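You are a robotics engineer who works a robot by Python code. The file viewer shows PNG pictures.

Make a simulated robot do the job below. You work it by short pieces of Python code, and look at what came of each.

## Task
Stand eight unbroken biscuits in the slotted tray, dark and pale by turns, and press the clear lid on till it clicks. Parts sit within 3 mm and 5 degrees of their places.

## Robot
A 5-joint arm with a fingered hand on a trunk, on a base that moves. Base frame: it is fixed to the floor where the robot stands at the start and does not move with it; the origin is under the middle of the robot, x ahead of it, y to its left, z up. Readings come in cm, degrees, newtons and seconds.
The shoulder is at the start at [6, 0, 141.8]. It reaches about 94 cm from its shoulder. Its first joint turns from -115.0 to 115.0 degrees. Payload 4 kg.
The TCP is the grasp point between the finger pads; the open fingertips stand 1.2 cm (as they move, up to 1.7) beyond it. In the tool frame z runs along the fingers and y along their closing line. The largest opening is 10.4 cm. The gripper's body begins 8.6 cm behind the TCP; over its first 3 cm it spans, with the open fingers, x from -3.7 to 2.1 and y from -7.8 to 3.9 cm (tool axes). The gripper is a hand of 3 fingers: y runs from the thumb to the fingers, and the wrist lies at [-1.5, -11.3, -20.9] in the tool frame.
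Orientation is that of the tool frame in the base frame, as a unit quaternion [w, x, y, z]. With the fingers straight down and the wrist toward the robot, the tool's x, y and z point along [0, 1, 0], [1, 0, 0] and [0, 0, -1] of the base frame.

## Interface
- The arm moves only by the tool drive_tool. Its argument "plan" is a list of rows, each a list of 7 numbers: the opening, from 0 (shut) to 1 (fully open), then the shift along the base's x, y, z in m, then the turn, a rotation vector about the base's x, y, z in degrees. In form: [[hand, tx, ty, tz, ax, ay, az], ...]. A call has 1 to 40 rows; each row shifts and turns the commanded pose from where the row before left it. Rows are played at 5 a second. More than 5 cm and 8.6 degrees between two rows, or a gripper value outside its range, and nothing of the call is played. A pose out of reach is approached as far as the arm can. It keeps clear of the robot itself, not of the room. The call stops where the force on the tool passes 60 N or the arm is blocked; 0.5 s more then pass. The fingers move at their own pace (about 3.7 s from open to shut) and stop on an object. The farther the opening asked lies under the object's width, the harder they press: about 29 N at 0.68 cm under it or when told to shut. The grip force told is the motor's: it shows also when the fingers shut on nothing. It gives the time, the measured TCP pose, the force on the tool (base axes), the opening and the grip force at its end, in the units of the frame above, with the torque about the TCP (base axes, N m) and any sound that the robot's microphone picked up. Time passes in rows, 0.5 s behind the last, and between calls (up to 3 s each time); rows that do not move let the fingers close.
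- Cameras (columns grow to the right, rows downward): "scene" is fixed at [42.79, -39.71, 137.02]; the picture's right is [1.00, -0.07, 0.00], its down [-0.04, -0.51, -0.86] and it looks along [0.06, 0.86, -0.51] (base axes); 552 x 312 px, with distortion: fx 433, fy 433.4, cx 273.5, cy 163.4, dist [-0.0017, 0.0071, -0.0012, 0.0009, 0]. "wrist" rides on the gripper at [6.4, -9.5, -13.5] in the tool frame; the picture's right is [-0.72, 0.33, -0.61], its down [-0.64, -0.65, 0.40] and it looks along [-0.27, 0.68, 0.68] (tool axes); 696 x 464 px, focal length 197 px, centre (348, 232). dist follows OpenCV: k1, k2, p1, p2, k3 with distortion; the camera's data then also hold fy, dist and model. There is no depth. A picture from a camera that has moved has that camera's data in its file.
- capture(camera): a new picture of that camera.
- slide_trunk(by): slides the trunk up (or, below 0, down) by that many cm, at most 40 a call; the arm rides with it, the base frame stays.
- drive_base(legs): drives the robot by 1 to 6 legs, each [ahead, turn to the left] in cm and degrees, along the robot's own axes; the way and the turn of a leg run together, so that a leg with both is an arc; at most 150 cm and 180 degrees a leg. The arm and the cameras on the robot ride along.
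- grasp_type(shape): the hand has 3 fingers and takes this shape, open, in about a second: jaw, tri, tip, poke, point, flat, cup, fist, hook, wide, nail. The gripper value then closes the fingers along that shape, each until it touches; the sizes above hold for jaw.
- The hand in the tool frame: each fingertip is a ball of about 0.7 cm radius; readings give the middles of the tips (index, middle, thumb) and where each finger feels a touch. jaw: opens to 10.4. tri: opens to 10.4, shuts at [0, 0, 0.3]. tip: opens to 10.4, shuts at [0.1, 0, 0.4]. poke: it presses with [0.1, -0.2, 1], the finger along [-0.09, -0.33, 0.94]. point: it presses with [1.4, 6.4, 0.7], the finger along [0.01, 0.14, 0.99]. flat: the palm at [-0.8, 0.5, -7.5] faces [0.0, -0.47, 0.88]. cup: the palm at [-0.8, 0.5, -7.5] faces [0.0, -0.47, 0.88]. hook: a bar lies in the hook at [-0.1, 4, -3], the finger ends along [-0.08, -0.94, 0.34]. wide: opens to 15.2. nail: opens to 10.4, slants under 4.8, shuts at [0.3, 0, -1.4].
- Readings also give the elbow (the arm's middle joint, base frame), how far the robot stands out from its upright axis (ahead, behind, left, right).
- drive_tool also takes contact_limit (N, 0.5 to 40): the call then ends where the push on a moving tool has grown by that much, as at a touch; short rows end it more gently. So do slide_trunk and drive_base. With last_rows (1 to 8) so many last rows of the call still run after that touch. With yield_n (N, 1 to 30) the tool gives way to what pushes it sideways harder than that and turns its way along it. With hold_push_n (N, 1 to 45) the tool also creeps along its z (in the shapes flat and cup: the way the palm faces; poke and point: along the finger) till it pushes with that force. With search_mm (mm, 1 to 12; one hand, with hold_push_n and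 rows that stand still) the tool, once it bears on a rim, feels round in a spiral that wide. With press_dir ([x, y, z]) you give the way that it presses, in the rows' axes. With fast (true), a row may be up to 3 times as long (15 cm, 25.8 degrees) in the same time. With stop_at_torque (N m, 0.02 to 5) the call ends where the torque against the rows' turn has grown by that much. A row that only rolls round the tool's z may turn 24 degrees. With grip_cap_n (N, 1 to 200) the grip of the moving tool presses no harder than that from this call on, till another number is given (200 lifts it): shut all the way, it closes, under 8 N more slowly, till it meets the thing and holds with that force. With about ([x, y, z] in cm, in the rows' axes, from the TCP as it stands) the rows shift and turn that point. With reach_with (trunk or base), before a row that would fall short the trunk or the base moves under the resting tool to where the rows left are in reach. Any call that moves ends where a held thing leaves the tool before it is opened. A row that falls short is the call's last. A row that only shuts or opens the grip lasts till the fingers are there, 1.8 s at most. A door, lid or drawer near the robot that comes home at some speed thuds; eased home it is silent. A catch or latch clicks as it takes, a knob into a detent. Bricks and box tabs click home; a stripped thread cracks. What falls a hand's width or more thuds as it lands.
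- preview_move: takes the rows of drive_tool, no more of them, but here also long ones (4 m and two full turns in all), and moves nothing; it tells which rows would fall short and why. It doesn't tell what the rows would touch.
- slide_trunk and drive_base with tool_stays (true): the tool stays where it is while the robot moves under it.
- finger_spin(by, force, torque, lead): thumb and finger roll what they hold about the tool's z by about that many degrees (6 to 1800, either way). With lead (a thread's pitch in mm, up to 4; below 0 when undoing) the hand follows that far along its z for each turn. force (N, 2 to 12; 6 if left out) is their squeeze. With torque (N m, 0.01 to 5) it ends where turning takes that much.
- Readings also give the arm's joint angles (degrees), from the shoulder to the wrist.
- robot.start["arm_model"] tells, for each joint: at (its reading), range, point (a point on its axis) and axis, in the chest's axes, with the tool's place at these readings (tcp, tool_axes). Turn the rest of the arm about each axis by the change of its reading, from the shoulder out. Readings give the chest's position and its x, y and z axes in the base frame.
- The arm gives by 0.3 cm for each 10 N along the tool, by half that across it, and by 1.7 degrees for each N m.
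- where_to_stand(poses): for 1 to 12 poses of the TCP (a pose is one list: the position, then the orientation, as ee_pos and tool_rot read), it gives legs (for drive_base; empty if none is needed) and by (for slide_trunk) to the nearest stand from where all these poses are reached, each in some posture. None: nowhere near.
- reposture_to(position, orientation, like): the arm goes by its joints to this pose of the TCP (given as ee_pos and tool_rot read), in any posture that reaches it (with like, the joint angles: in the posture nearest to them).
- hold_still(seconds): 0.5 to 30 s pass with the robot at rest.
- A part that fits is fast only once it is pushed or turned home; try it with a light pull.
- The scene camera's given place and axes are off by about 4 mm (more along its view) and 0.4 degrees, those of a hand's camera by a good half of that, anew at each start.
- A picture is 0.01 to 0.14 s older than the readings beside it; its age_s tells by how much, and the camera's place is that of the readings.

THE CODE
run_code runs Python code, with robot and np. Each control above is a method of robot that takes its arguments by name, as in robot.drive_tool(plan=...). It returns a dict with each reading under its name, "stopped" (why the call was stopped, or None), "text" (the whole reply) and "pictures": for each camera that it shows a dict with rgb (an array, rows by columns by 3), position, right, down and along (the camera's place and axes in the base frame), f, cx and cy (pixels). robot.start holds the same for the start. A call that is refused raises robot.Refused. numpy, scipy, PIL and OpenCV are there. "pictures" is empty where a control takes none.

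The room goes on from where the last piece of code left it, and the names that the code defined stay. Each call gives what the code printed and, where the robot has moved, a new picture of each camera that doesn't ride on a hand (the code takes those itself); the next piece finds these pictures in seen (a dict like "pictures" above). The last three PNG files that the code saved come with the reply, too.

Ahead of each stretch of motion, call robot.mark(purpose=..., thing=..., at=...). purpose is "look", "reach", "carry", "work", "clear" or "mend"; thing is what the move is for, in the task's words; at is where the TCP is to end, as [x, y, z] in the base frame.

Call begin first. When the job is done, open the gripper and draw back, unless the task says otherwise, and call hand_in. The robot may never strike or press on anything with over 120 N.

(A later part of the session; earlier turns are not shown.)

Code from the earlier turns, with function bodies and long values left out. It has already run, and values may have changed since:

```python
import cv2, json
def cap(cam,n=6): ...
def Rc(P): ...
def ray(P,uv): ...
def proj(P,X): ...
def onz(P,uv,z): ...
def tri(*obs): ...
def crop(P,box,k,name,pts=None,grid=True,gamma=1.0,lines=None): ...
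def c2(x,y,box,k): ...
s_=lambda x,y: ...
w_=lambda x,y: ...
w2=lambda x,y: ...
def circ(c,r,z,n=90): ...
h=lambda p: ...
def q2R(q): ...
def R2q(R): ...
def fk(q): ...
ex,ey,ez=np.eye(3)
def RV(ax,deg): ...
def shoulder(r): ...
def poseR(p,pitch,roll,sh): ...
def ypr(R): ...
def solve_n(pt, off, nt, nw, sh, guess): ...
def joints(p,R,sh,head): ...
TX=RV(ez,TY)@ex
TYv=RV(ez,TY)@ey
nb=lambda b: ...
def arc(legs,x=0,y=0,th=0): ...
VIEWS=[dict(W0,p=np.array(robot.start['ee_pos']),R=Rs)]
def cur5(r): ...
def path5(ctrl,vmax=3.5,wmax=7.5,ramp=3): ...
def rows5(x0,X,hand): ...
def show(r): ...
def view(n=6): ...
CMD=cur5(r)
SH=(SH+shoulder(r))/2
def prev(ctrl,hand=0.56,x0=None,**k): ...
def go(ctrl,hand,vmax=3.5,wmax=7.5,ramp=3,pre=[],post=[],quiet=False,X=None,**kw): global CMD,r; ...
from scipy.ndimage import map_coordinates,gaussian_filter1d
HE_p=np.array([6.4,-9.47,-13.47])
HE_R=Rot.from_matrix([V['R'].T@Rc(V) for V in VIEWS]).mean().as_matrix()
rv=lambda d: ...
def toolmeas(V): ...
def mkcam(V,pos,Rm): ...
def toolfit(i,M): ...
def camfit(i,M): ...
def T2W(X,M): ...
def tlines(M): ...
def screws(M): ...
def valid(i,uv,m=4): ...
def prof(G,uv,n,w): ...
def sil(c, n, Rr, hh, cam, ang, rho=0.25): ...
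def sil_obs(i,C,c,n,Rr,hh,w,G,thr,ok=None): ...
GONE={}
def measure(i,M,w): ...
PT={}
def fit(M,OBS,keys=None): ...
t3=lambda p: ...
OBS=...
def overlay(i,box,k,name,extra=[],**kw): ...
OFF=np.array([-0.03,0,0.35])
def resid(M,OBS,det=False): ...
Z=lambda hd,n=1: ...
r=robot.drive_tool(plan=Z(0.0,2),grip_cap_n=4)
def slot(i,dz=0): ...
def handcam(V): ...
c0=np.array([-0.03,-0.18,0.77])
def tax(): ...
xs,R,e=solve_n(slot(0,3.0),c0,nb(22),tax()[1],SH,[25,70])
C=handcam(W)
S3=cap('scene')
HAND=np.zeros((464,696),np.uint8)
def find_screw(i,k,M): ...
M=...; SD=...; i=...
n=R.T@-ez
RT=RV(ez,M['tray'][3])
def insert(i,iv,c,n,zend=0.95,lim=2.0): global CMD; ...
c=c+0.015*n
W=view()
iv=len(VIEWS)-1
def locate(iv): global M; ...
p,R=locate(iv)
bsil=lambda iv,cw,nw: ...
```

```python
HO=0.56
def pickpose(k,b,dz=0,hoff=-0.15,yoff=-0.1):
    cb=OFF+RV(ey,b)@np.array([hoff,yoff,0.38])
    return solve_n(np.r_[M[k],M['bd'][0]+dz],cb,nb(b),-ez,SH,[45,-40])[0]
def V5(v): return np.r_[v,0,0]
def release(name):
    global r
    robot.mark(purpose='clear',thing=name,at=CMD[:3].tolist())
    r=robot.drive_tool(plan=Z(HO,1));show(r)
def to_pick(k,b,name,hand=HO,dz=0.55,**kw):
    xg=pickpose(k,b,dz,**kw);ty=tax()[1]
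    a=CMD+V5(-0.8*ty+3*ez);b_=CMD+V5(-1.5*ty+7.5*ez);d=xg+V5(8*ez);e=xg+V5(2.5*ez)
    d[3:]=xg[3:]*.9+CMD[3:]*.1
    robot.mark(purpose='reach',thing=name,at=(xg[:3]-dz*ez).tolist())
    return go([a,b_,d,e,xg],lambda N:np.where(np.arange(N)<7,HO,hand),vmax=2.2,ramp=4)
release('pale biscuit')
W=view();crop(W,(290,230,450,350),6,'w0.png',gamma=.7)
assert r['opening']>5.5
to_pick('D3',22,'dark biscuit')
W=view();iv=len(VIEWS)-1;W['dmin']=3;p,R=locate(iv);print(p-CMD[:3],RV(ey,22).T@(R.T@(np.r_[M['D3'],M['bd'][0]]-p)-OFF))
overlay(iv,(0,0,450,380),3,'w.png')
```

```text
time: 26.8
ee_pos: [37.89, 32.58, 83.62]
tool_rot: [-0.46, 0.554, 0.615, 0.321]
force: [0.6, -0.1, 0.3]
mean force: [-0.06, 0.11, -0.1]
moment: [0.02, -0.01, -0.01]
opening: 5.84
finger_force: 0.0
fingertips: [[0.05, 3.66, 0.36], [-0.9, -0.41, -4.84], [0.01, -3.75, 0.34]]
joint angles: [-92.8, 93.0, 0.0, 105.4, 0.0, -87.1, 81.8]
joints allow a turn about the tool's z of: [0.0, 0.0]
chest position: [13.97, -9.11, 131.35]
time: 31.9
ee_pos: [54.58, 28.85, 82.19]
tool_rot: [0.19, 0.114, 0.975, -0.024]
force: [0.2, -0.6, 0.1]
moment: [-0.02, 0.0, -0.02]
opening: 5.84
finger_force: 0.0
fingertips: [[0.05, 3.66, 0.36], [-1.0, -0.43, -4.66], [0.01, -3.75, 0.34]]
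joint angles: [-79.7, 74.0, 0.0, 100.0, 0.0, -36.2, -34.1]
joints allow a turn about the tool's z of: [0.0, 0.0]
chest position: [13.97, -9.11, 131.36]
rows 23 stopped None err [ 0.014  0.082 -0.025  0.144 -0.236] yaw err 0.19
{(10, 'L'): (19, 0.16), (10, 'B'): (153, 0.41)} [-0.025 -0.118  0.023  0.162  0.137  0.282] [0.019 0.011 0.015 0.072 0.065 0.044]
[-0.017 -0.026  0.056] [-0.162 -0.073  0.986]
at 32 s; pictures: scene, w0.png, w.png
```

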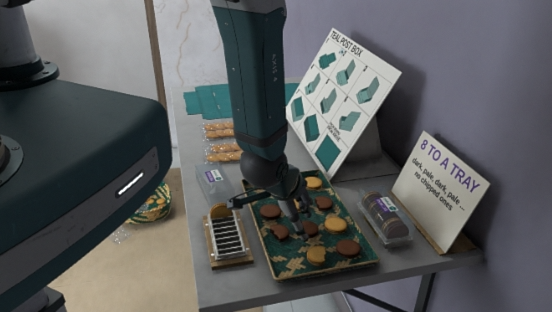

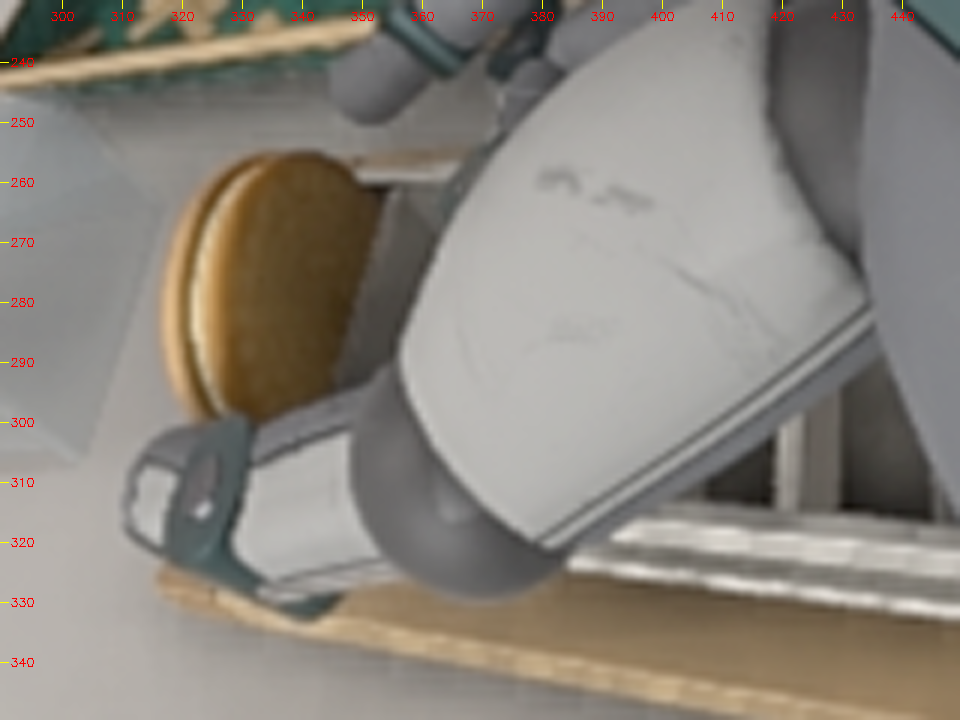

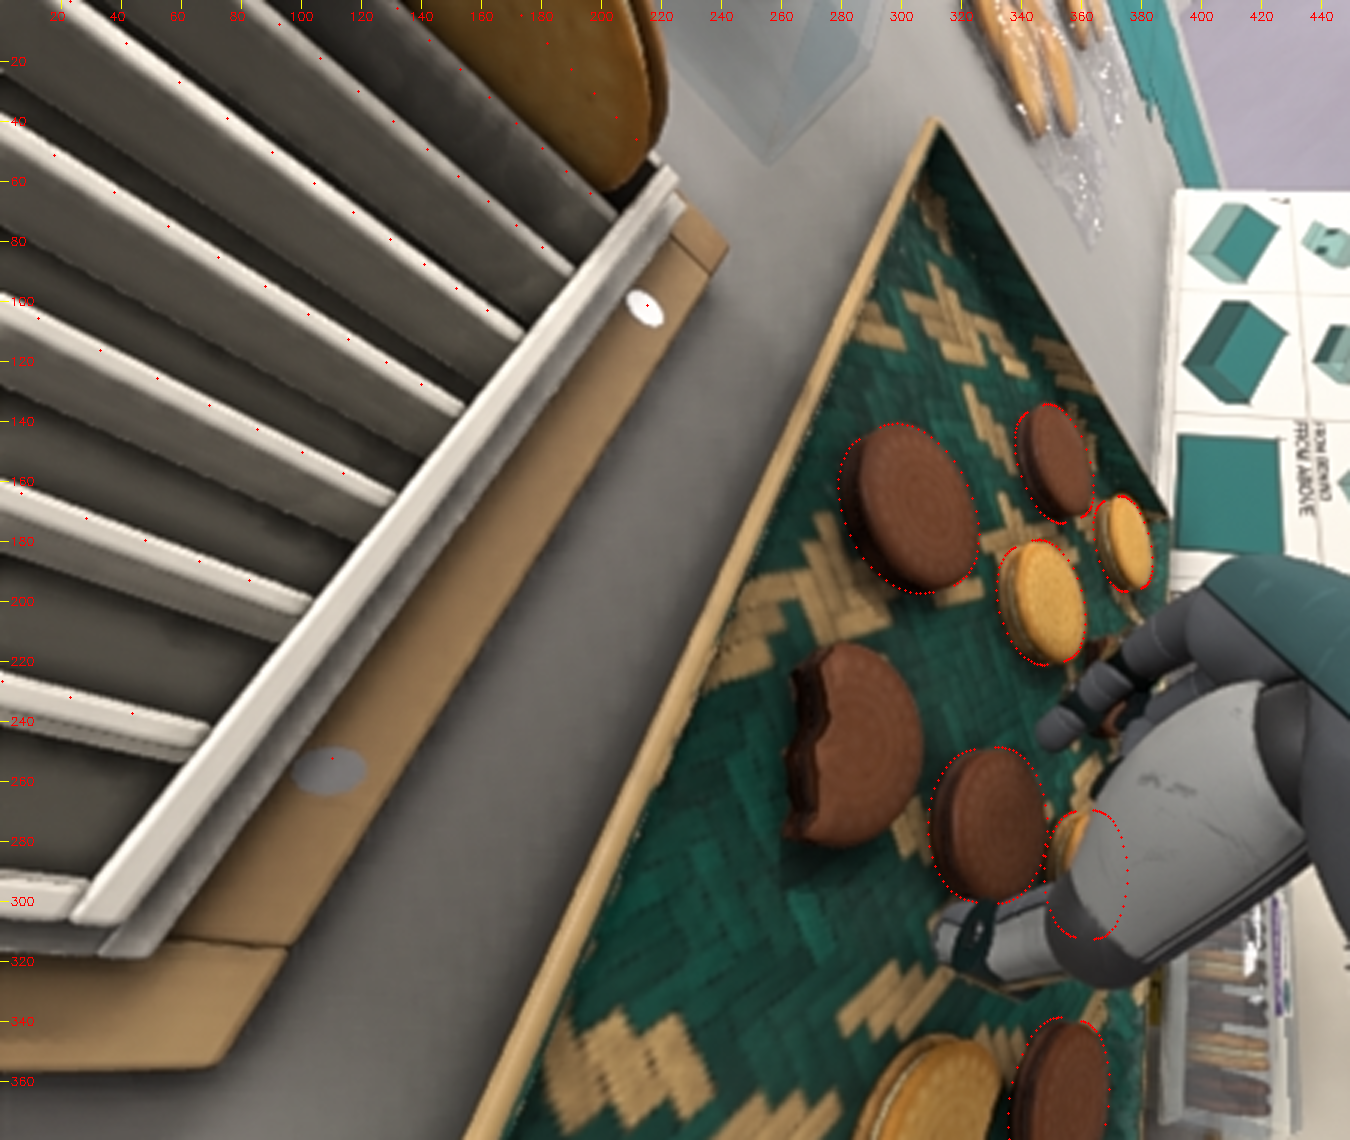

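```python
_measure=measure
def measure(i,M,w):
    O=_measure(i,M,w);C=camfit(i,M);L=tlines(M);out=[]
    for o in O:
        if o[0]=='L':
            m=L[o[1]].mean(0)
            if np.linalg.norm(proj(C,m+.2*tax()[1])-proj(C,m))>4:continue
        out.append(o)
    if i!='S' and i>7:
        for k in range(4):
            if k>=2 and (C['position']-M['tray'][:3])@tax()[0]<2.5:continue
            if k<2 and (C['position']-M['tray'][:3])@tax()[0]>-2.5:continue
            q=find_screw(i,k,M)
            if q is not None and np.linalg.norm(screws(M)[k]-C['position'])>12:out.append(('S',k,q))
    return out
def inhand(iv,k,b):
    p,R=toolfit(iv,M);c=R.T@(np.r_[M[k],M['bd'][0]]-p);print('biscuit rel. pinch',RV(ey,b).T@(c-OFF));return c,R.T@-ez
p,R=locate(iv);inhand(iv,'D3',22)
def touch_down(k,b,iv,hand=HO,**kw):
    global CMD
    p,R=toolfit(iv,M);CMD[:3]=.3*CMD[:3]+.7*p
    X=np.array([pickpose(k,b,z,**kw) for z in (0.38,0.25,0.16,0.09,0.03,-0.03,-0.09,-0.15,-0.21)])
    go(None,hand,X=X,contact_limit=1.5)
    W=view();iv=len(VIEWS)-1;W['dmin']=9;p,R=locate(iv);CMD=np.r_[p,ypr(R)[1:]]
    return inhand(iv,k,b)
c,n=touch_down('D3',22,iv)
```

```text
{(10, 'B'): (153, 0.35)} [-0.068 -0.017 -0.001  0.024 -0.006 -0.001] [0.018 0.02  0.018 0.057 0.062 0.055]
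biscuit rel. pinch [-0.185 -0.122  0.971]
time: 33.9
ee_pos: [54.58, 28.91, 81.54]
tool_rot: [0.19, 0.115, 0.975, -0.023]
force: [0.0, -0.2, 0.5]
moment: [0.03, 0.01, 0.02]
opening: 5.83
finger_force: 0.1
fingertips: [[0.05, 3.66, 0.36], [-1.0, -0.43, -4.66], [0.01, -3.75, 0.34]]
touch: [[0.34, 3.84, 1.24], -, -]
joint angles: [-79.7, 75.1, 0.0, 98.9, 0.0, -36.2, -34.1]
joints allow a turn about the tool's z of: [0.0, 0.0]
chest position: [13.97, -9.12, 131.35]
stopped in row 8: the force on the tool changed by as much as was asked; the commanded pose now lies on the row's line, as far along as the tool got
rows 9 stopped stopped in row 8: the force on the tool changed by as much as was asked; the commanded pose now lies on the row's line, as far along as the tool got err [ 0.014  0.142  0.085  0.031 -0.126] yaw err 0.18
{(11, 'B'): (147, 0.31)} [ 0.025 -0.068 -0.005 -0.026 -0.021 -0.002] [0.017 0.02  0.018 0.057 0.065 0.055]
biscuit rel. pinch [-0.126 -0.179  0.319]
at 34 s; pictures: scene
```

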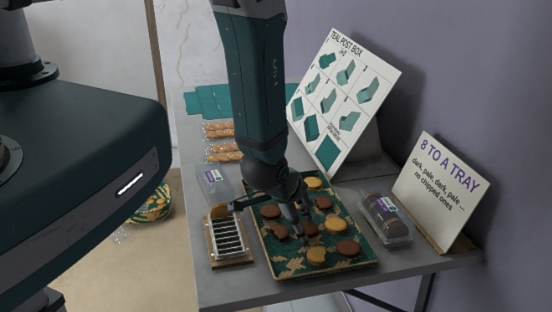

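```python
def sdbox(P,hs): q=abs(P)-hs;return np.linalg.norm(np.maximum(q,0),axis=-1)+np.minimum(q.max(-1),0)
def clearance(X,nfill,c=None,n=None,tips=None):
    tips=np.array(r['fingertips']) if tips is None else tips
    G={'tips':(np.vstack([tips,[[-1,1.2,-2.7],[-1,3.3,-3.8],[0,-3.8,-1.8],[0,3.8,-1.5]]]),0.9),'cam':(np.array([HE_p-HE_R[:,2]*1.0]),2.2),'palm':(np.array([[-1.5,3,-7],[-1.5,-2,-9],[-1.5,-5,-12]]),2)}
    if c is not None:
        a=np.cross(n,ey);t=np.linspace(0,6.28,24);ring=2.3*(np.outer(np.cos(t),a)+np.outer(np.sin(t),ey));G['bis']=(np.vstack([c+ring+.6*n,c+ring-.6*n]),0)
    o={}
    for k,(P,rad) in G.items():
        d=[]
        for x in X:
            Wd=x[:3]+P@poseR(x[:3],x[3],x[4],SH).T;Q=(Wd-M['tray'][:3])@RT
            ds=[sdbox(Q+[0,0,1],[2.9,6.5,1]),sdbox((Wd-[35.2,45.6,82])@RV(ez,17.5),[2.9,6.8,2])]
            if nfill:
                y0=(4-nfill)*1.6+.2;q=np.c_[np.hypot(Q[:,0],Q[:,2]-.2)-2.3,abs(Q[:,1]-(y0+6.2)/2)-(6.2-y0)/2];ds.append(np.linalg.norm(np.maximum(q,0),axis=1)+np.minimum(q.max(1),0))
            d.append(np.min(ds)-rad)
        o[k]=np.round(d,1)
    return o
def grip(k,name):
    global r
    r=robot.drive_tool(plan=Z(0.0,2),grip_cap_n=4);show(r);GONE[k]=len(VIEWS)
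    assert 4.0<r['opening']<4.6
    return (r['fingertips'][0][1]+r['fingertips'][2][1])/2+0.045
def carry(i,c,n,name):
    ty=tax()[1];xs,R,e=solve_n(slot(i,3.0)-0.12*ty,c,n,ty,SH,[25,70]);assert e<.01
    zt=91.0
    ctrl=[CMD+V5(3*ez),np.r_[CMD[:2]*.9+xs[:2]*.1,zt-1,CMD[3:]*.8+xs[3:]*.2],np.r_[(xs[:3]-1.5*ty)[:2],zt,xs[3:]*.97+CMD[3:]*.03],xs+V5(-0.6*ty+1.5*ez),xs]
    X=path5([CMD]+ctrl,2.2,7.5,4);cl=clearance(X,i,c,n);print({k:v.min() for k,v in cl.items()},cl['bis'],'phi',np.degrees(np.arcsin(R[2,1])))
    assert min(v.min() for v in cl.values())>0.3
    robot.mark(purpose='carry',thing=name,at=(xs[:3]-2*ez).tolist())
    go(None,0.0,X=X)
def check(i,c,n):
    global iv
    W=view();iv=len(VIEWS)-1;W['dmin']=i+2;p,R=locate(iv);print('off',RT.T@(p+R@c-slot(i)),RT.T@R@n,'act-cmd',p-CMD[:3])
    overlay(iv,(280,230,440,350),7,'w.png',extra=[bsil(iv,p+R@c,R@n)],gamma=.6)
c[1]=grip('D3','dark biscuit');c=c+0.015*n
carry(1,c,n,'dark biscuit');check(1,c,n)
```

```text
time: 35.6
ee_pos: [54.61, 28.82, 81.64]
tool_rot: [0.191, 0.115, 0.975, -0.023]
force: [0.5, -0.3, 1.1]
mean force: [-0.07, 0.35, 1.14]
moment: [0.03, -0.03, 0.0]
opening: 4.17
finger_force: 3.7
fingertips: [[-0.01, 2.69, 0.43], [-0.95, -0.43, -5.36], [0.0, -3.03, 0.24]]
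touch: [[0.1, 2.44, 0.59], -, [0.02, -2.43, 0.39]]
joint angles: [-79.7, 75.1, 0.0, 99.1, 0.0, -36.4, -34.2]
joints allow a turn about the tool's z of: [0.0, 0.0]
chest position: [13.97, -9.12, 131.36]
{'tips': np.float64(1.3), 'cam': np.float64(8.4), 'palm': np.float64(2.4), 'bis': np.float64(0.5)} [11.1 11.  10.9 10.9 10.8 10.4  9.8  9.1  8.4  7.7  7.   6.5  6.   5.7  5.   4.3  3.5  2.   1.1  0.7  0.5] phi -2.3422894146974462
time: 40.1
ee_pos: [38.2, 30.82, 85.51]
tool_rot: [-0.438, 0.542, 0.629, 0.345]
force: [-0.2, 0.3, 0.1]
moment: [0.02, -0.02, 0.0]
opening: 4.24
finger_force: 4.1
fingertips: [[-0.01, 2.69, 0.43], [-0.85, -0.27, -5.51], [0.0, -3.03, 0.24]]
touch: [[0.0, 2.2, 0.41], -, [-0.05, -2.44, 0.25]]
joint angles: [-91.3, 91.3, 0.0, 110.1, 0.0, -92.3, 78.2]
joints allow a turn about the tool's z of: [0.0, 0.0]
chest position: [13.98, -9.11, 131.35]
rows 21 stopped None err [ 0.118 -0.006  0.11   0.126 -0.114] yaw err -0.03
{(12, 'L'): (12, 0.18), (12, 'B'): (104, 0.35), (12, 'S'): (4, 0.9)} [ 0.088 -0.051 -0.031 -0.026  0.076  0.118] [0.017 0.018 0.042 0.063 0.083 0.048]
off [ 0.233 -0.184  3.101] [-0.004  1.    -0.002] act-cmd [ 0.243 -0.021  0.102]
at 40 s; pictures: scene, w.png
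```

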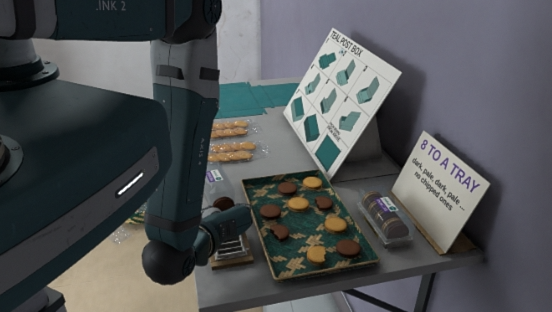

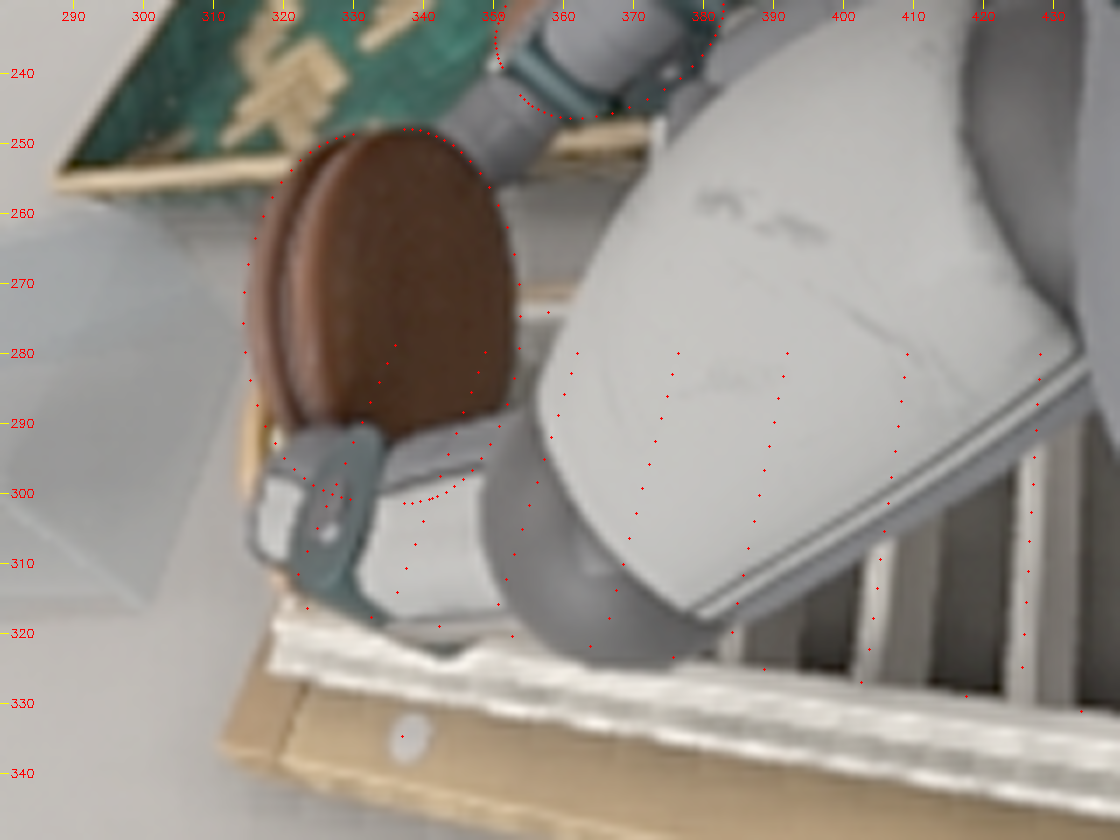

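```python
C=camfit(iv,M)
for o in OBS[iv]:
    if o[0]=='S':print(o,o[2]-proj(C,screws(M)[o[1]]))
PT[7].append(('S',1,c2(682,905,(270,220),8)))
OBS[8]=measure(8,M,1.5)
overlay(iv,(300,60,660,400),4,'w.png',gamma=.8)
```

```text
('S', 0, array([452.327, 356.247])) [1.439 0.076]
('S', 1, array([338.111, 334.965])) [1.064 0.206]
at 40 s; pictures: w.png
```

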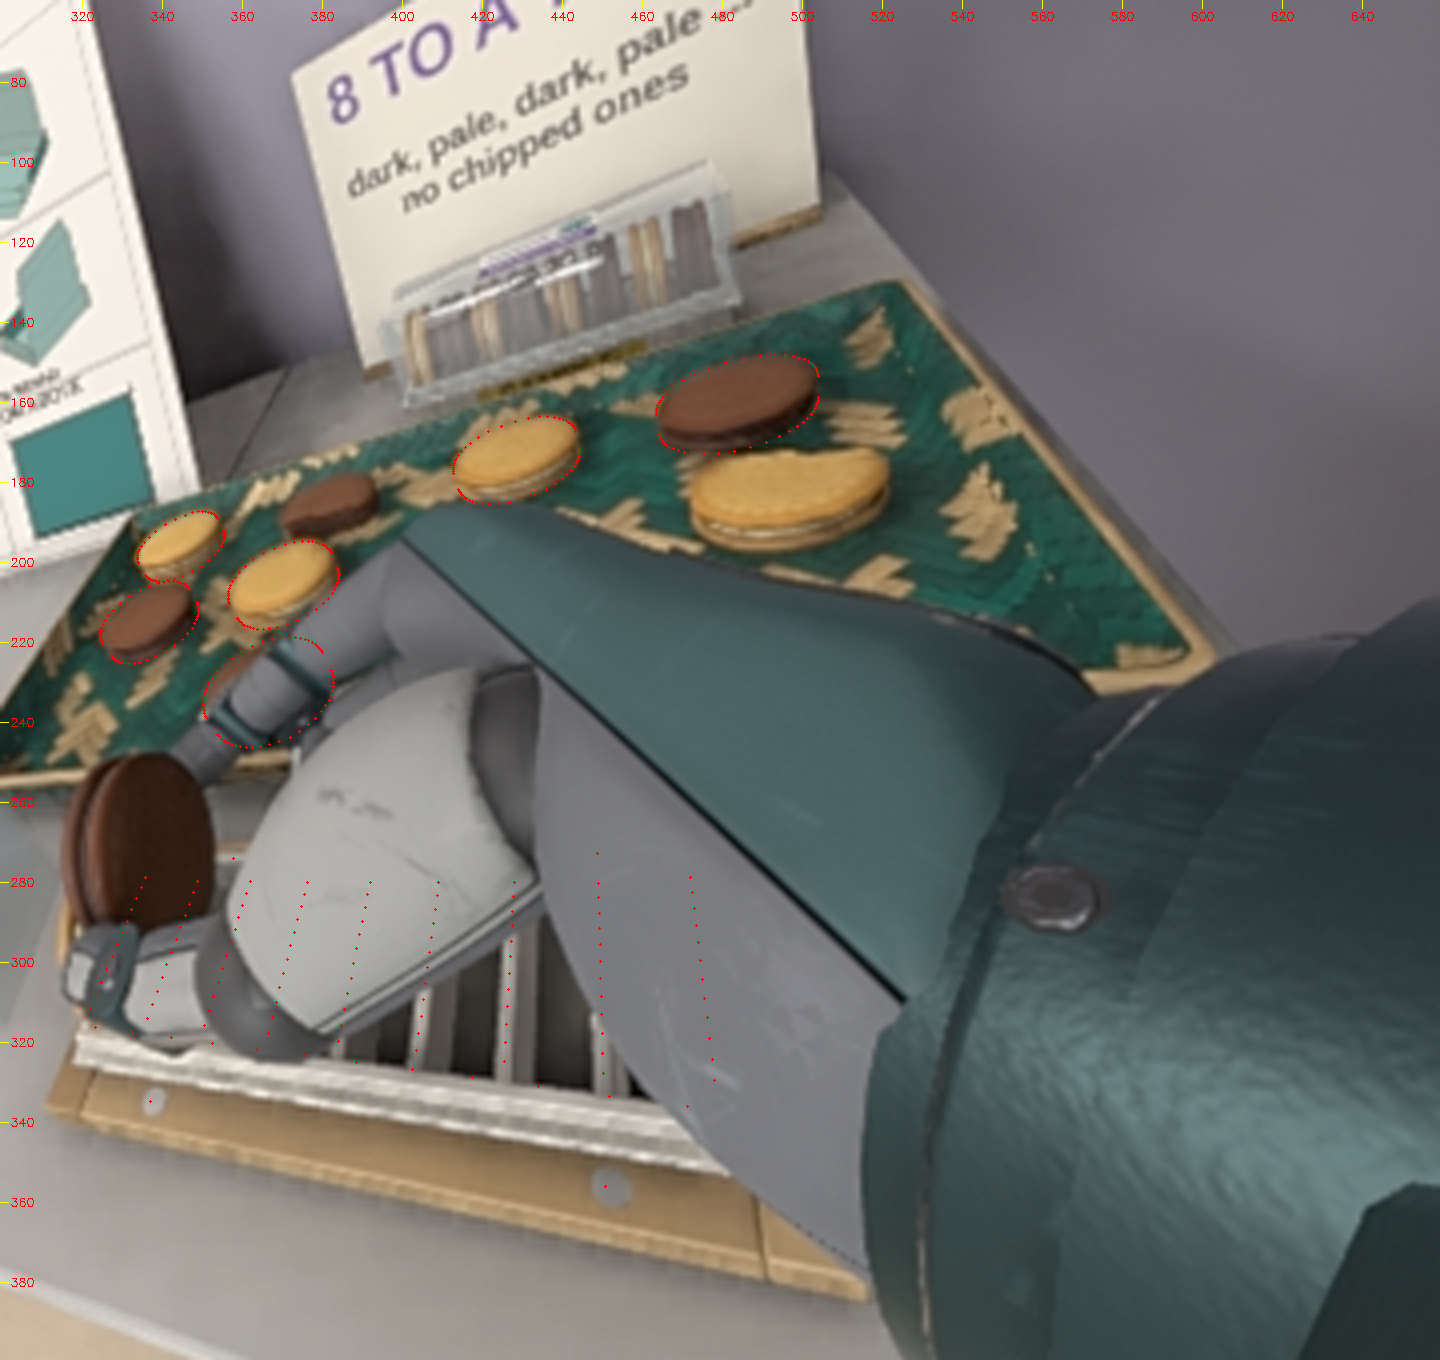

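```python
M['hw']=np.array([0.1])
_tl=tlines
def tlines(M):
    L=_tl(M);d=RV(ez,M['tray'][3])[:,1]*M['hw'][0]
    for j in range(1,9):L['e%d'%j]=L['d%d'%j]+d
    return L
def measure(i,M,w):
    global tlines
    t_=tlines;tlines=_tl
    try:O=_measure(i,M,w)
    finally:tlines=t_
    if i=='S':return O
    out=[o for o in O if not(o[0]=='L' and o[1][0]=='d')];C=camfit(i,M);L=tlines(M);G=(C['rgb'].astype(float).mean(2)/255)**2.2
    for j in range(max(1,VIEWS[i].get('dmin',0)),9):
        a,b=L['e%d'%j]
        if min((a-C['position'])@C['along'],(b-C['position'])@C['along'])<7:continue
        ua,ub=proj(C,[a,b]);nn=np.array([ub[1]-ua[1],ua[0]-ub[0]]);nn/=np.linalg.norm(nn);pts=[]
        if (proj(C,a+.1*TYv)-ua)@nn<0:nn=-nn
        for s in np.linspace(0,1,8):
            u=proj(C,a+(b-a)*s)
            if not valid(i,u):continue
            t,g=prof(G,u,nn,w);g=-np.gradient(g,t);q=g.argmax()
            if 0<q<len(t)-1 and g[q]>.02:pts.append(u+t[q]*nn)
        if pts:out.append(('L','e%d'%j,np.array(pts)))
    if i>7:
        for k in range(4):
            if k>=2 and (C['position']-M['tray'][:3])@TX<2.5:continue
            if k<2 and (C['position']-M['tray'][:3])@TX>-2.5:continue
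            if np.linalg.norm(screws(M)[k]-C['position'])<12:continue
            q=find_screw(i,k,M)
            if q is not None:out.append(('S',k,q))
    return out
OBS={i:measure(i,M,2.5) for i in OBS};M,SD=fit(M,OBS);print(resid(M,OBS,True))
for k in ('he','tray','td','hw','bd','scr','eb','v7','v8','v11','v12'):print(k,M[k],SD[k])
RT=RV(ez,M['tray'][3]);cy=c[1];c,n=inhand(11,'D3',22);c[1]=cy
p,R=toolfit(iv,M);print('off',RT.T@(p+R@c-slot(1)),RT.T@R@n,'act-cmd',p-CMD[:3])
overlay(iv,(280,230,470,370),7,'w.png',extra=[bsil(iv,p+R@c,R@n)],gamma=.6)
```

```text
{('S', 'L'): (66, 0.13), ('S', 'B'): (213, 0.38), ('S', 'S'): (8, 0.14), ('S', 'P'): (6, 0.07), (0, 'L'): (60, 0.11), (0, 'B'): (194, 0.5), (0, 'S'): (2, 0.13), (0, 'P'): (4, 0.35), (1, 'L'): (53, 0.1), (1, 'B'): (227, 0.37), (1, 'S'): (2, 0.13), (1, 'P'): (4, 0.3), (2, 'L'): (72, 0.07), (2, 'B'): (219, 0.31), (2, 'S'): (6, 0.09), (2, 'P'): (4, 0.13), (3, 'L'): (72, 0.08), (3, 'B'): (158, 0.41), (3, 'S'): (4, 0.16), (3, 'P'): (4, 0.42), (4, 'L'): (72, 0.1), (4, 'B'): (91, 0.41), (4, 'S'): (4, 0.05), (6, 'L'): (72, 0.09), (6, 'B'): (125, 0.38), (6, 'S'): (4, 0.05), (7, 'L'): (9, 0.24), (7, 'B'): (136, 0.36), (7, 'P'): (4, 0.46), (7, 'S'): (2, 0.12), (8, 'L'): (5, 0.57), (8, 'B'): (162, 0.37), (10, 'B'): (155, 0.38), (11, 'B'): (148, 0.31), (12, 'L'): (12, 0.36), (12, 'B'): (106, 0.39), (12, 'S'): (4, 0.54)}
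he [-0.113  0.191  0.002  0.3    0.118 -0.051] [0.044 0.061 0.056 0.043 0.053 0.073]
tray [38.496 27.62  82.122  9.887] [0.062 0.065 0.076 0.083]
td [ 1.602 -0.183  6.393  2.345] [0.005 0.03  0.028 0.019]
hw [0.146] [0.021]
bd [80.997  2.261  0.574] [0.069 0.012 0.011]
scr [ 3.34   4.644 -1.133] [0.018 0.017 0.032]
eb [0.447 0.139] [0.084 0.083]
v7 [ 0.016  0.044 -0.028  0.027 -0.008 -0.033] [0.037 0.038 0.045 0.062 0.061 0.056]
v8 [ 0.035 -0.009 -0.073 -0.021  0.018  0.   ] [0.04  0.037 0.051 0.062 0.066 0.056]
v11 [ 0.046 -0.053 -0.005 -0.028 -0.019  0.01 ] [0.037 0.036 0.032 0.061 0.066 0.059]
v12 [ 0.055  0.018 -0.01  -0.012  0.036  0.041] [0.037 0.036 0.044 0.062 0.069 0.059]
biscuit rel. pinch [-0.107 -0.193  0.293]
off [ 0.23  -0.166  3.142] [-0.003  1.    -0.002] act-cmd [0.222 0.044 0.127]
at 40 s; pictures: w.png
```

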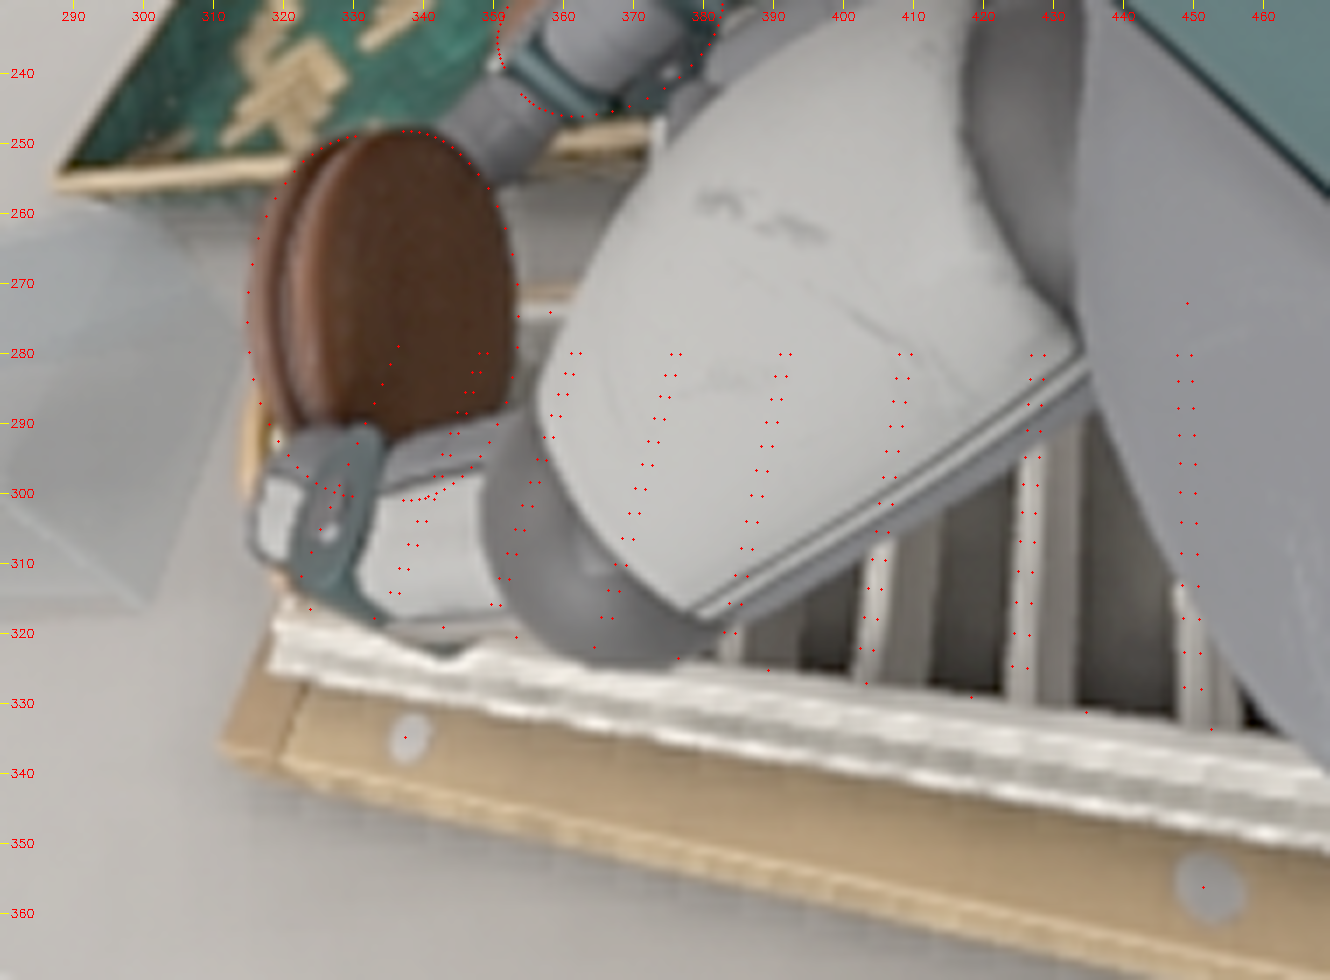

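```python
c=c+0.03*n
insert(1,iv,c,n,zend=0.85);check(1,c,n)
# far corner of the baking sheet, for the next pick
for j,i in enumerate((2,10)):
    C=camfit(i,M);u=proj(C,np.r_[M['P1'],81]).astype(int);overlay(i,(u[0]-35,u[1]-45,u[0]+35,u[1]+35),10,'w%d.png'%j,gamma=.7);print(u-[35,45])
```

```text
time: 42.9
ee_pos: [37.78, 30.95, 83.12]
tool_rot: [-0.443, 0.543, 0.627, 0.341]
force: [-0.3, -1.3, 0.2]
moment: [-0.01, 0.03, -0.04]
opening: 4.24
finger_force: 4.0
fingertips: [[-0.01, 2.69, 0.43], [-0.85, -0.27, -5.51], [0.0, -3.03, 0.24]]
touch: [[0.0, 2.28, 0.47], -, [-0.01, -2.39, 0.34]]
joint angles: [-91.7, 95.0, 0.0, 106.1, 0.0, -91.7, 78.7]
joints allow a turn about the tool's z of: [0.0, 0.0]
chest position: [13.97, -9.11, 131.35]
rows 12 stopped None err [-0.275 -0.013 -0.112  0.057  0.101] yaw err 0.3
{(13, 'L'): (4, 0.61), (13, 'B'): (136, 0.26), (13, 'S'): (2, 0.08)} [ 0.06   0.004  0.039 -0.078 -0.019 -0.022] [0.018 0.019 0.034 0.08  0.062 0.042]
off [-0.155 -0.069  0.884] [-0.005  1.    -0.001] act-cmd [-0.137 -0.093  0.035]
[288 137]
[339 135]
at 43 s; pictures: scene, w.png, w0.png, w1.png
```

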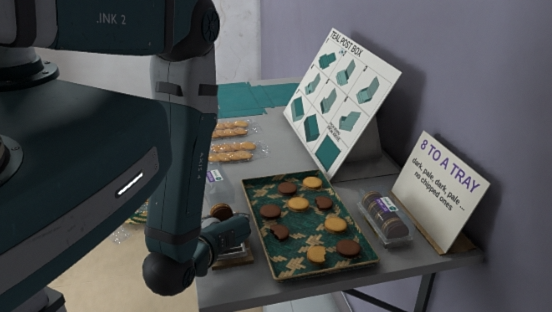

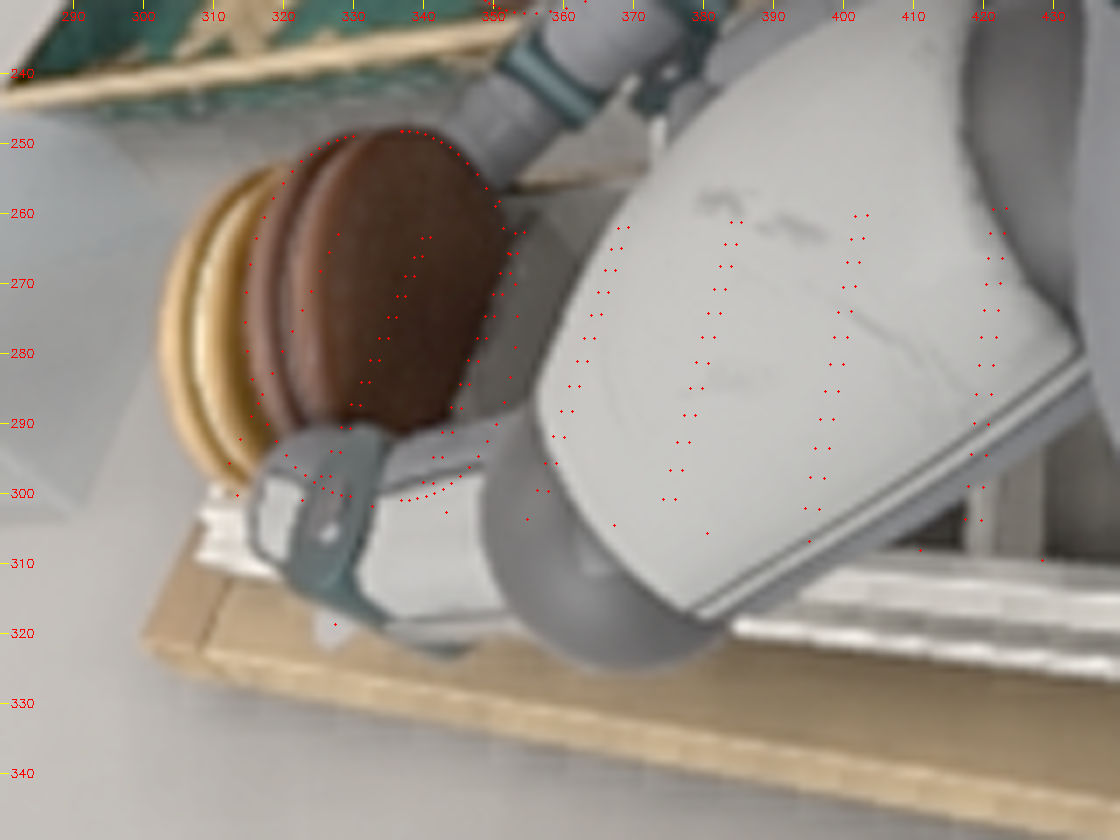

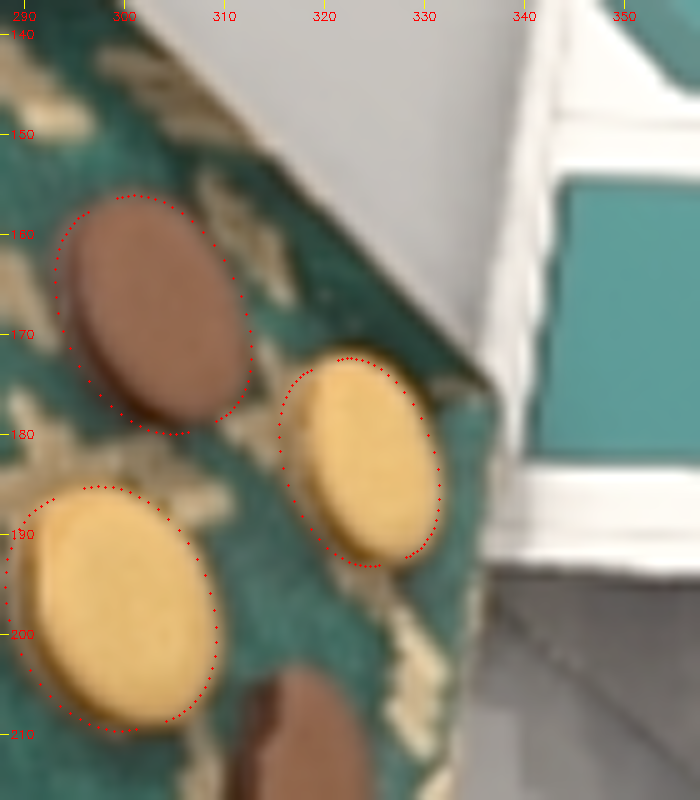

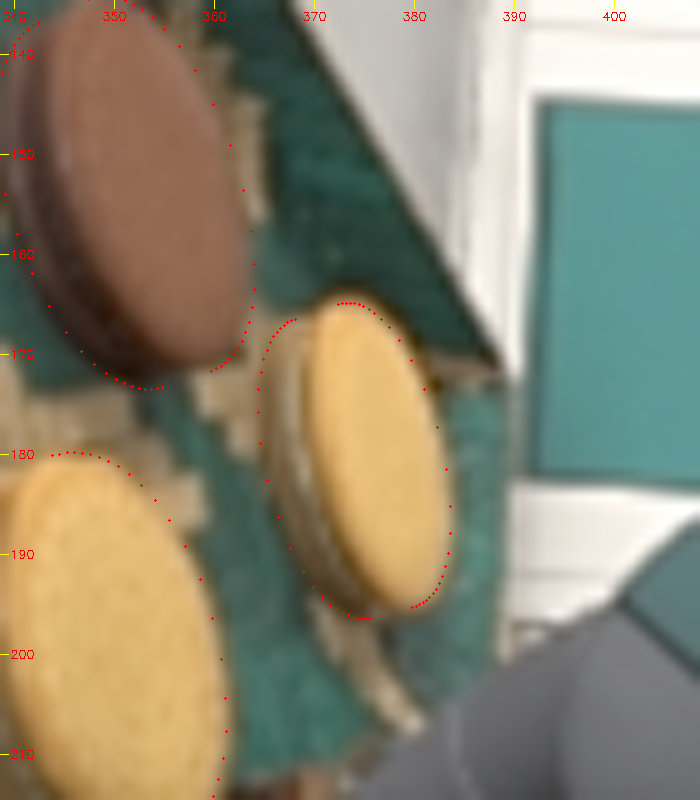

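```python
CS=camfit('S',M)
cor=tri((camfit(2,M),c2(498,392,(288,137),10)),(camfit(10,M),c2(508,374,(339,135),10)),(CS,c2(806,89,(185,155),6)),(camfit(0,M),c2(474,128,(0,60),5)));print(cor)
cl=tri((camfit(2,M),h((542,215))),(camfit(10,M),(np.array((934,117))+.5)/3-.5),(CS,c2(339,149,(185,155),6)),(camfit(7,M),c2(186,256,(270,220),8)));print(cl)
d=cor[0]-cl[0];d[2]=0;d/=np.linalg.norm(d);nrm=np.cross(ez,d);print(np.degrees(np.arctan2(d[1],d[0])))
print('P1 to walls',(cor[0][:2]-M['P1'])@nrm[:2],(cor[0][:2]-M['P1'])@d[:2])
for b in (16,18,20,22):
    x=pickpose('P1',b);R=poseR(x[:3],x[3],x[4],SH);t=x[:3]+R@[0,3.35,.36];xs,R_,e=solve_n(slot(2,1),c,nb(b),tax()[1],SH,[25,70])
    print(b,t,(cor[0]-t)@nrm,(cor[0]-t)@d,'thumb-D1',np.linalg.norm((x[:3]+R@[0,-3.45,.36])[:2]-M['D1']),xs,e,np.degrees(np.arcsin(R_[2,1])))
print('sign foot',tri((CS,c2(868,157,(185,155),6)),(camfit(0,M),c2(632,228,(0,60),5))),M['sgA'])
```

```text
(array([60.851, 49.837, 81.991]), [array([ 0.1, -0. ]), array([0.3, 0.2]), array([-0.1, -0. ]), array([-0.3,  0.2])])
(array([41.719, 46.901, 81.749]), [array([-0.2, -0.3]), array([0.6, 1. ]), array([-0.2,  0.2]), array([-0.2, -0.2])])
8.725614336947078
P1 to walls 4.011280312504848 3.03002143531375
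16 [59.123 48.804 81.359] 0.7593775737938776 1.864417186594888 thumb-D1 5.291955173826924 [38.204 29.338 83.356 -6.681 56.458] 8.299218359564069e-09 30.550900803887153
18 [58.983 48.828 81.358] 0.7141251911367311 1.9994643847232536 thumb-D1 5.4315164477015685 [38.293 29.36  83.356 10.098 73.639] 3.323942350367982e-14 6.658496445899163
20 [58.848 48.846 81.357] 0.6760130888644355 2.1305564267887913 thumb-D1 5.565350192391302 [38.301 29.37  83.373 13.431 74.569] 2.143714740774387e-12 3.835692454496804
22 [58.718 48.858 81.357] 0.6444700624409122 2.2571120529252675 thumb-D1 5.693092468942943 [38.308 29.38  83.392 16.33  74.957] 1.123507544544995e-09 1.701457991749551
sign foot (array([62.71 , 45.985, 81.449]), [array([-0.1, -1.3]), array([0.6, 1.9])]) [ 77.56   49.245 106.414]
at 43 s; pictures: none, as the robot has not moved
```

```python
K=cor[0].copy();ax,ay=tax()
def wallpts(K):
    o=[np.linspace(K,np.r_[K[:2],80.42],6)]
    for z in (K[2],80.42):
        k=np.r_[K[:2],z];o+=[np.linspace(k,k-19.4*ax,30),np.linspace(k,k-20*ay,30)]
    return np.vstack(o)
overlay(11,(300,30,420,240),6,'w.png',extra=[wallpts(K)],gamma=.6)
overlay(13,(270,160,400,250),9,'w0.png',extra=[wallpts(K)],gamma=.6)
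C=handcam(VIEWS[4])
for nm,u in (('tip',c2(575,300,(270,200),7)),('dip',c2(632,245,(270,200),7)),('pip',c2(730,160,(270,200),7))):
    d_=ray(C,u);print(nm,[C['position']+d_*(x-C['position'][0])/d_[0] for x in (0,0.3)])
print('C2',tri((CS,c2(735,368,(250,165),10)),(camfit(0,M),c2(1255,590,(30,80),10))))
```

```text
tip [array([0.   , 3.759, 0.345]), array([ 0.3  ,  3.137, -0.314])]
dip [array([ 0.   ,  4.369, -0.652]), array([ 0.3  ,  3.718, -1.263])]
pip [array([ 0.   ,  5.098, -2.402]), array([ 0.3  ,  4.412, -2.93 ])]
C2 (array([59.816, 37.69 , 81.196]), [array([ 0. , -0.3]), array([0.1, 0.3])])
at 43 s; pictures: w.png, w0.png
```

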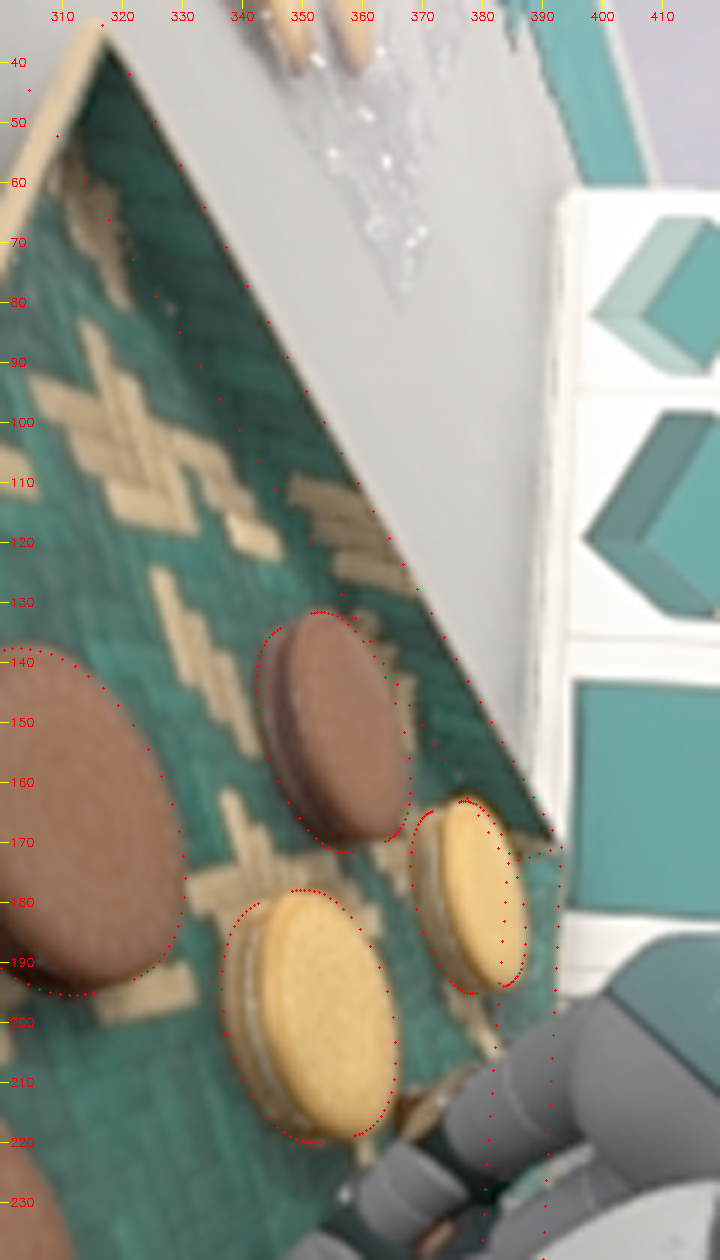

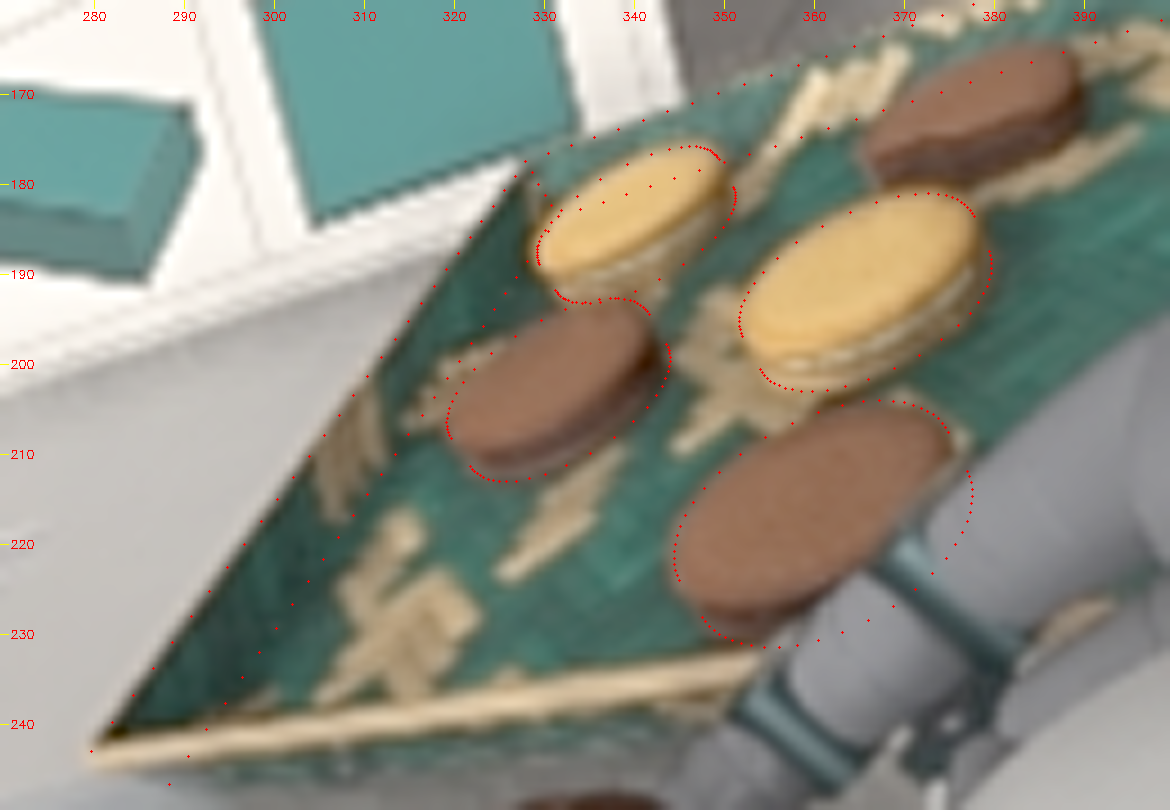

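```python
release('dark biscuit');assert r['opening']>5.5
CMD[:3]+=0.6*np.array([-0.137,-0.093,0.035])
def to_pick(k,b,name,nfill,hand=HO,dz=0.55,**kw):
    xg=pickpose(k,b,dz,**kw);ty=tax()[1]
    a=CMD+V5(-0.8*ty+3*ez);b_=CMD+V5(-1.5*ty+7*ez);d=np.r_[xg[:2],89.5,xg[3:]*.9+CMD[3:]*.1];e=xg+V5(2.5*ez)
    X=path5([CMD,a,b_,d,e,xg],2.2,7.5,4);cl=clearance(X,nfill);print({k:v.min() for k,v in cl.items()},cl['tips'])
    assert min(v[2:].min() for v in cl.values())>0.3
    robot.mark(purpose='reach',thing=name,at=(xg[:3]-dz*ez).tolist())
    go(None,lambda N:np.where(np.arange(N)<7,HO,hand),X=X)
    global iv
    W=view();iv=len(VIEWS)-1;W['dmin']=9;p,R=locate(iv);print('act-cmd',p-CMD[:3]);inhand(iv,k,b)
    print('tips rel. biscuit',(p+W['tips']@R.T-np.r_[M[k],M['bd'][0]])@RT)
    overlay(iv,(200,150,450,380),4,'w.png',gamma=.7)
to_pick('P1',20,'pale biscuit',2,hand=0.5,dz=1.6,hoff=1.15,yoff=0.33)
```

```text
time: 44.1
ee_pos: [37.79, 30.96, 83.14]
tool_rot: [-0.443, 0.543, 0.627, 0.341]
force: [0.2, 0.0, 0.7]
mean force: [-0.05, -0.35, -0.18]
moment: [0.02, 0.0, 0.03]
opening: 5.86
finger_force: 0.1
fingertips: [[-0.02, 3.56, 0.4], [-0.97, -0.45, -4.78], [-0.03, -3.73, 0.25]]
joint angles: [-91.7, 95.0, 0.0, 106.1, 0.0, -91.7, 78.7]
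joints allow a turn about the tool's z of: [0.0, 0.0]
chest position: [13.97, -9.11, 131.35]
{'tips': np.float64(0.6), 'cam': np.float64(10.4), 'palm': np.float64(0.7)} [ 0.6  1.   2.   3.8  4.   3.7  3.8  4.3  5.2  6.3  7.7  8.9 10.1 11.5 13.  14.6 16.1 17.5 17.6 17.4 17.3 17.3]
time: 48.9
ee_pos: [59.23, 44.93, 83.06]
tool_rot: [0.17, 0.09, 0.981, -0.017]
force: [1.1, -0.2, 0.1]
moment: [0.01, -0.01, 0.01]
opening: 5.18
finger_force: 0.0
fingertips: [[0.0, 3.35, 0.34], [-0.94, -0.41, -4.72], [0.04, -3.32, 0.3]]
joint angles: [-85.1, 84.8, 0.0, 61.2, 0.0, -7.1, -30.8]
joints allow a turn about the tool's z of: [0.0, 0.0]
chest position: [13.97, -9.11, 131.36]
rows 22 stopped None err [-0.161  0.022 -0.236  0.277  0.348] yaw err 0.14
{(14, 'B'): (89, 0.45)} [ 0.043 -0.004 -0.017  0.035  0.01  -0.039] [0.014 0.013 0.019 0.077 0.069 0.074]
act-cmd [-0.05   0.012 -0.131]
biscuit rel. pinch [1.086 0.33  1.854]
tips rel. biscuit [[ 2.054  2.463  1.84 ]
 [-0.019 -0.766  6.93 ]
 [-0.321 -3.771  1.88 ]]
at 49 s; pictures: scene, w.png
```

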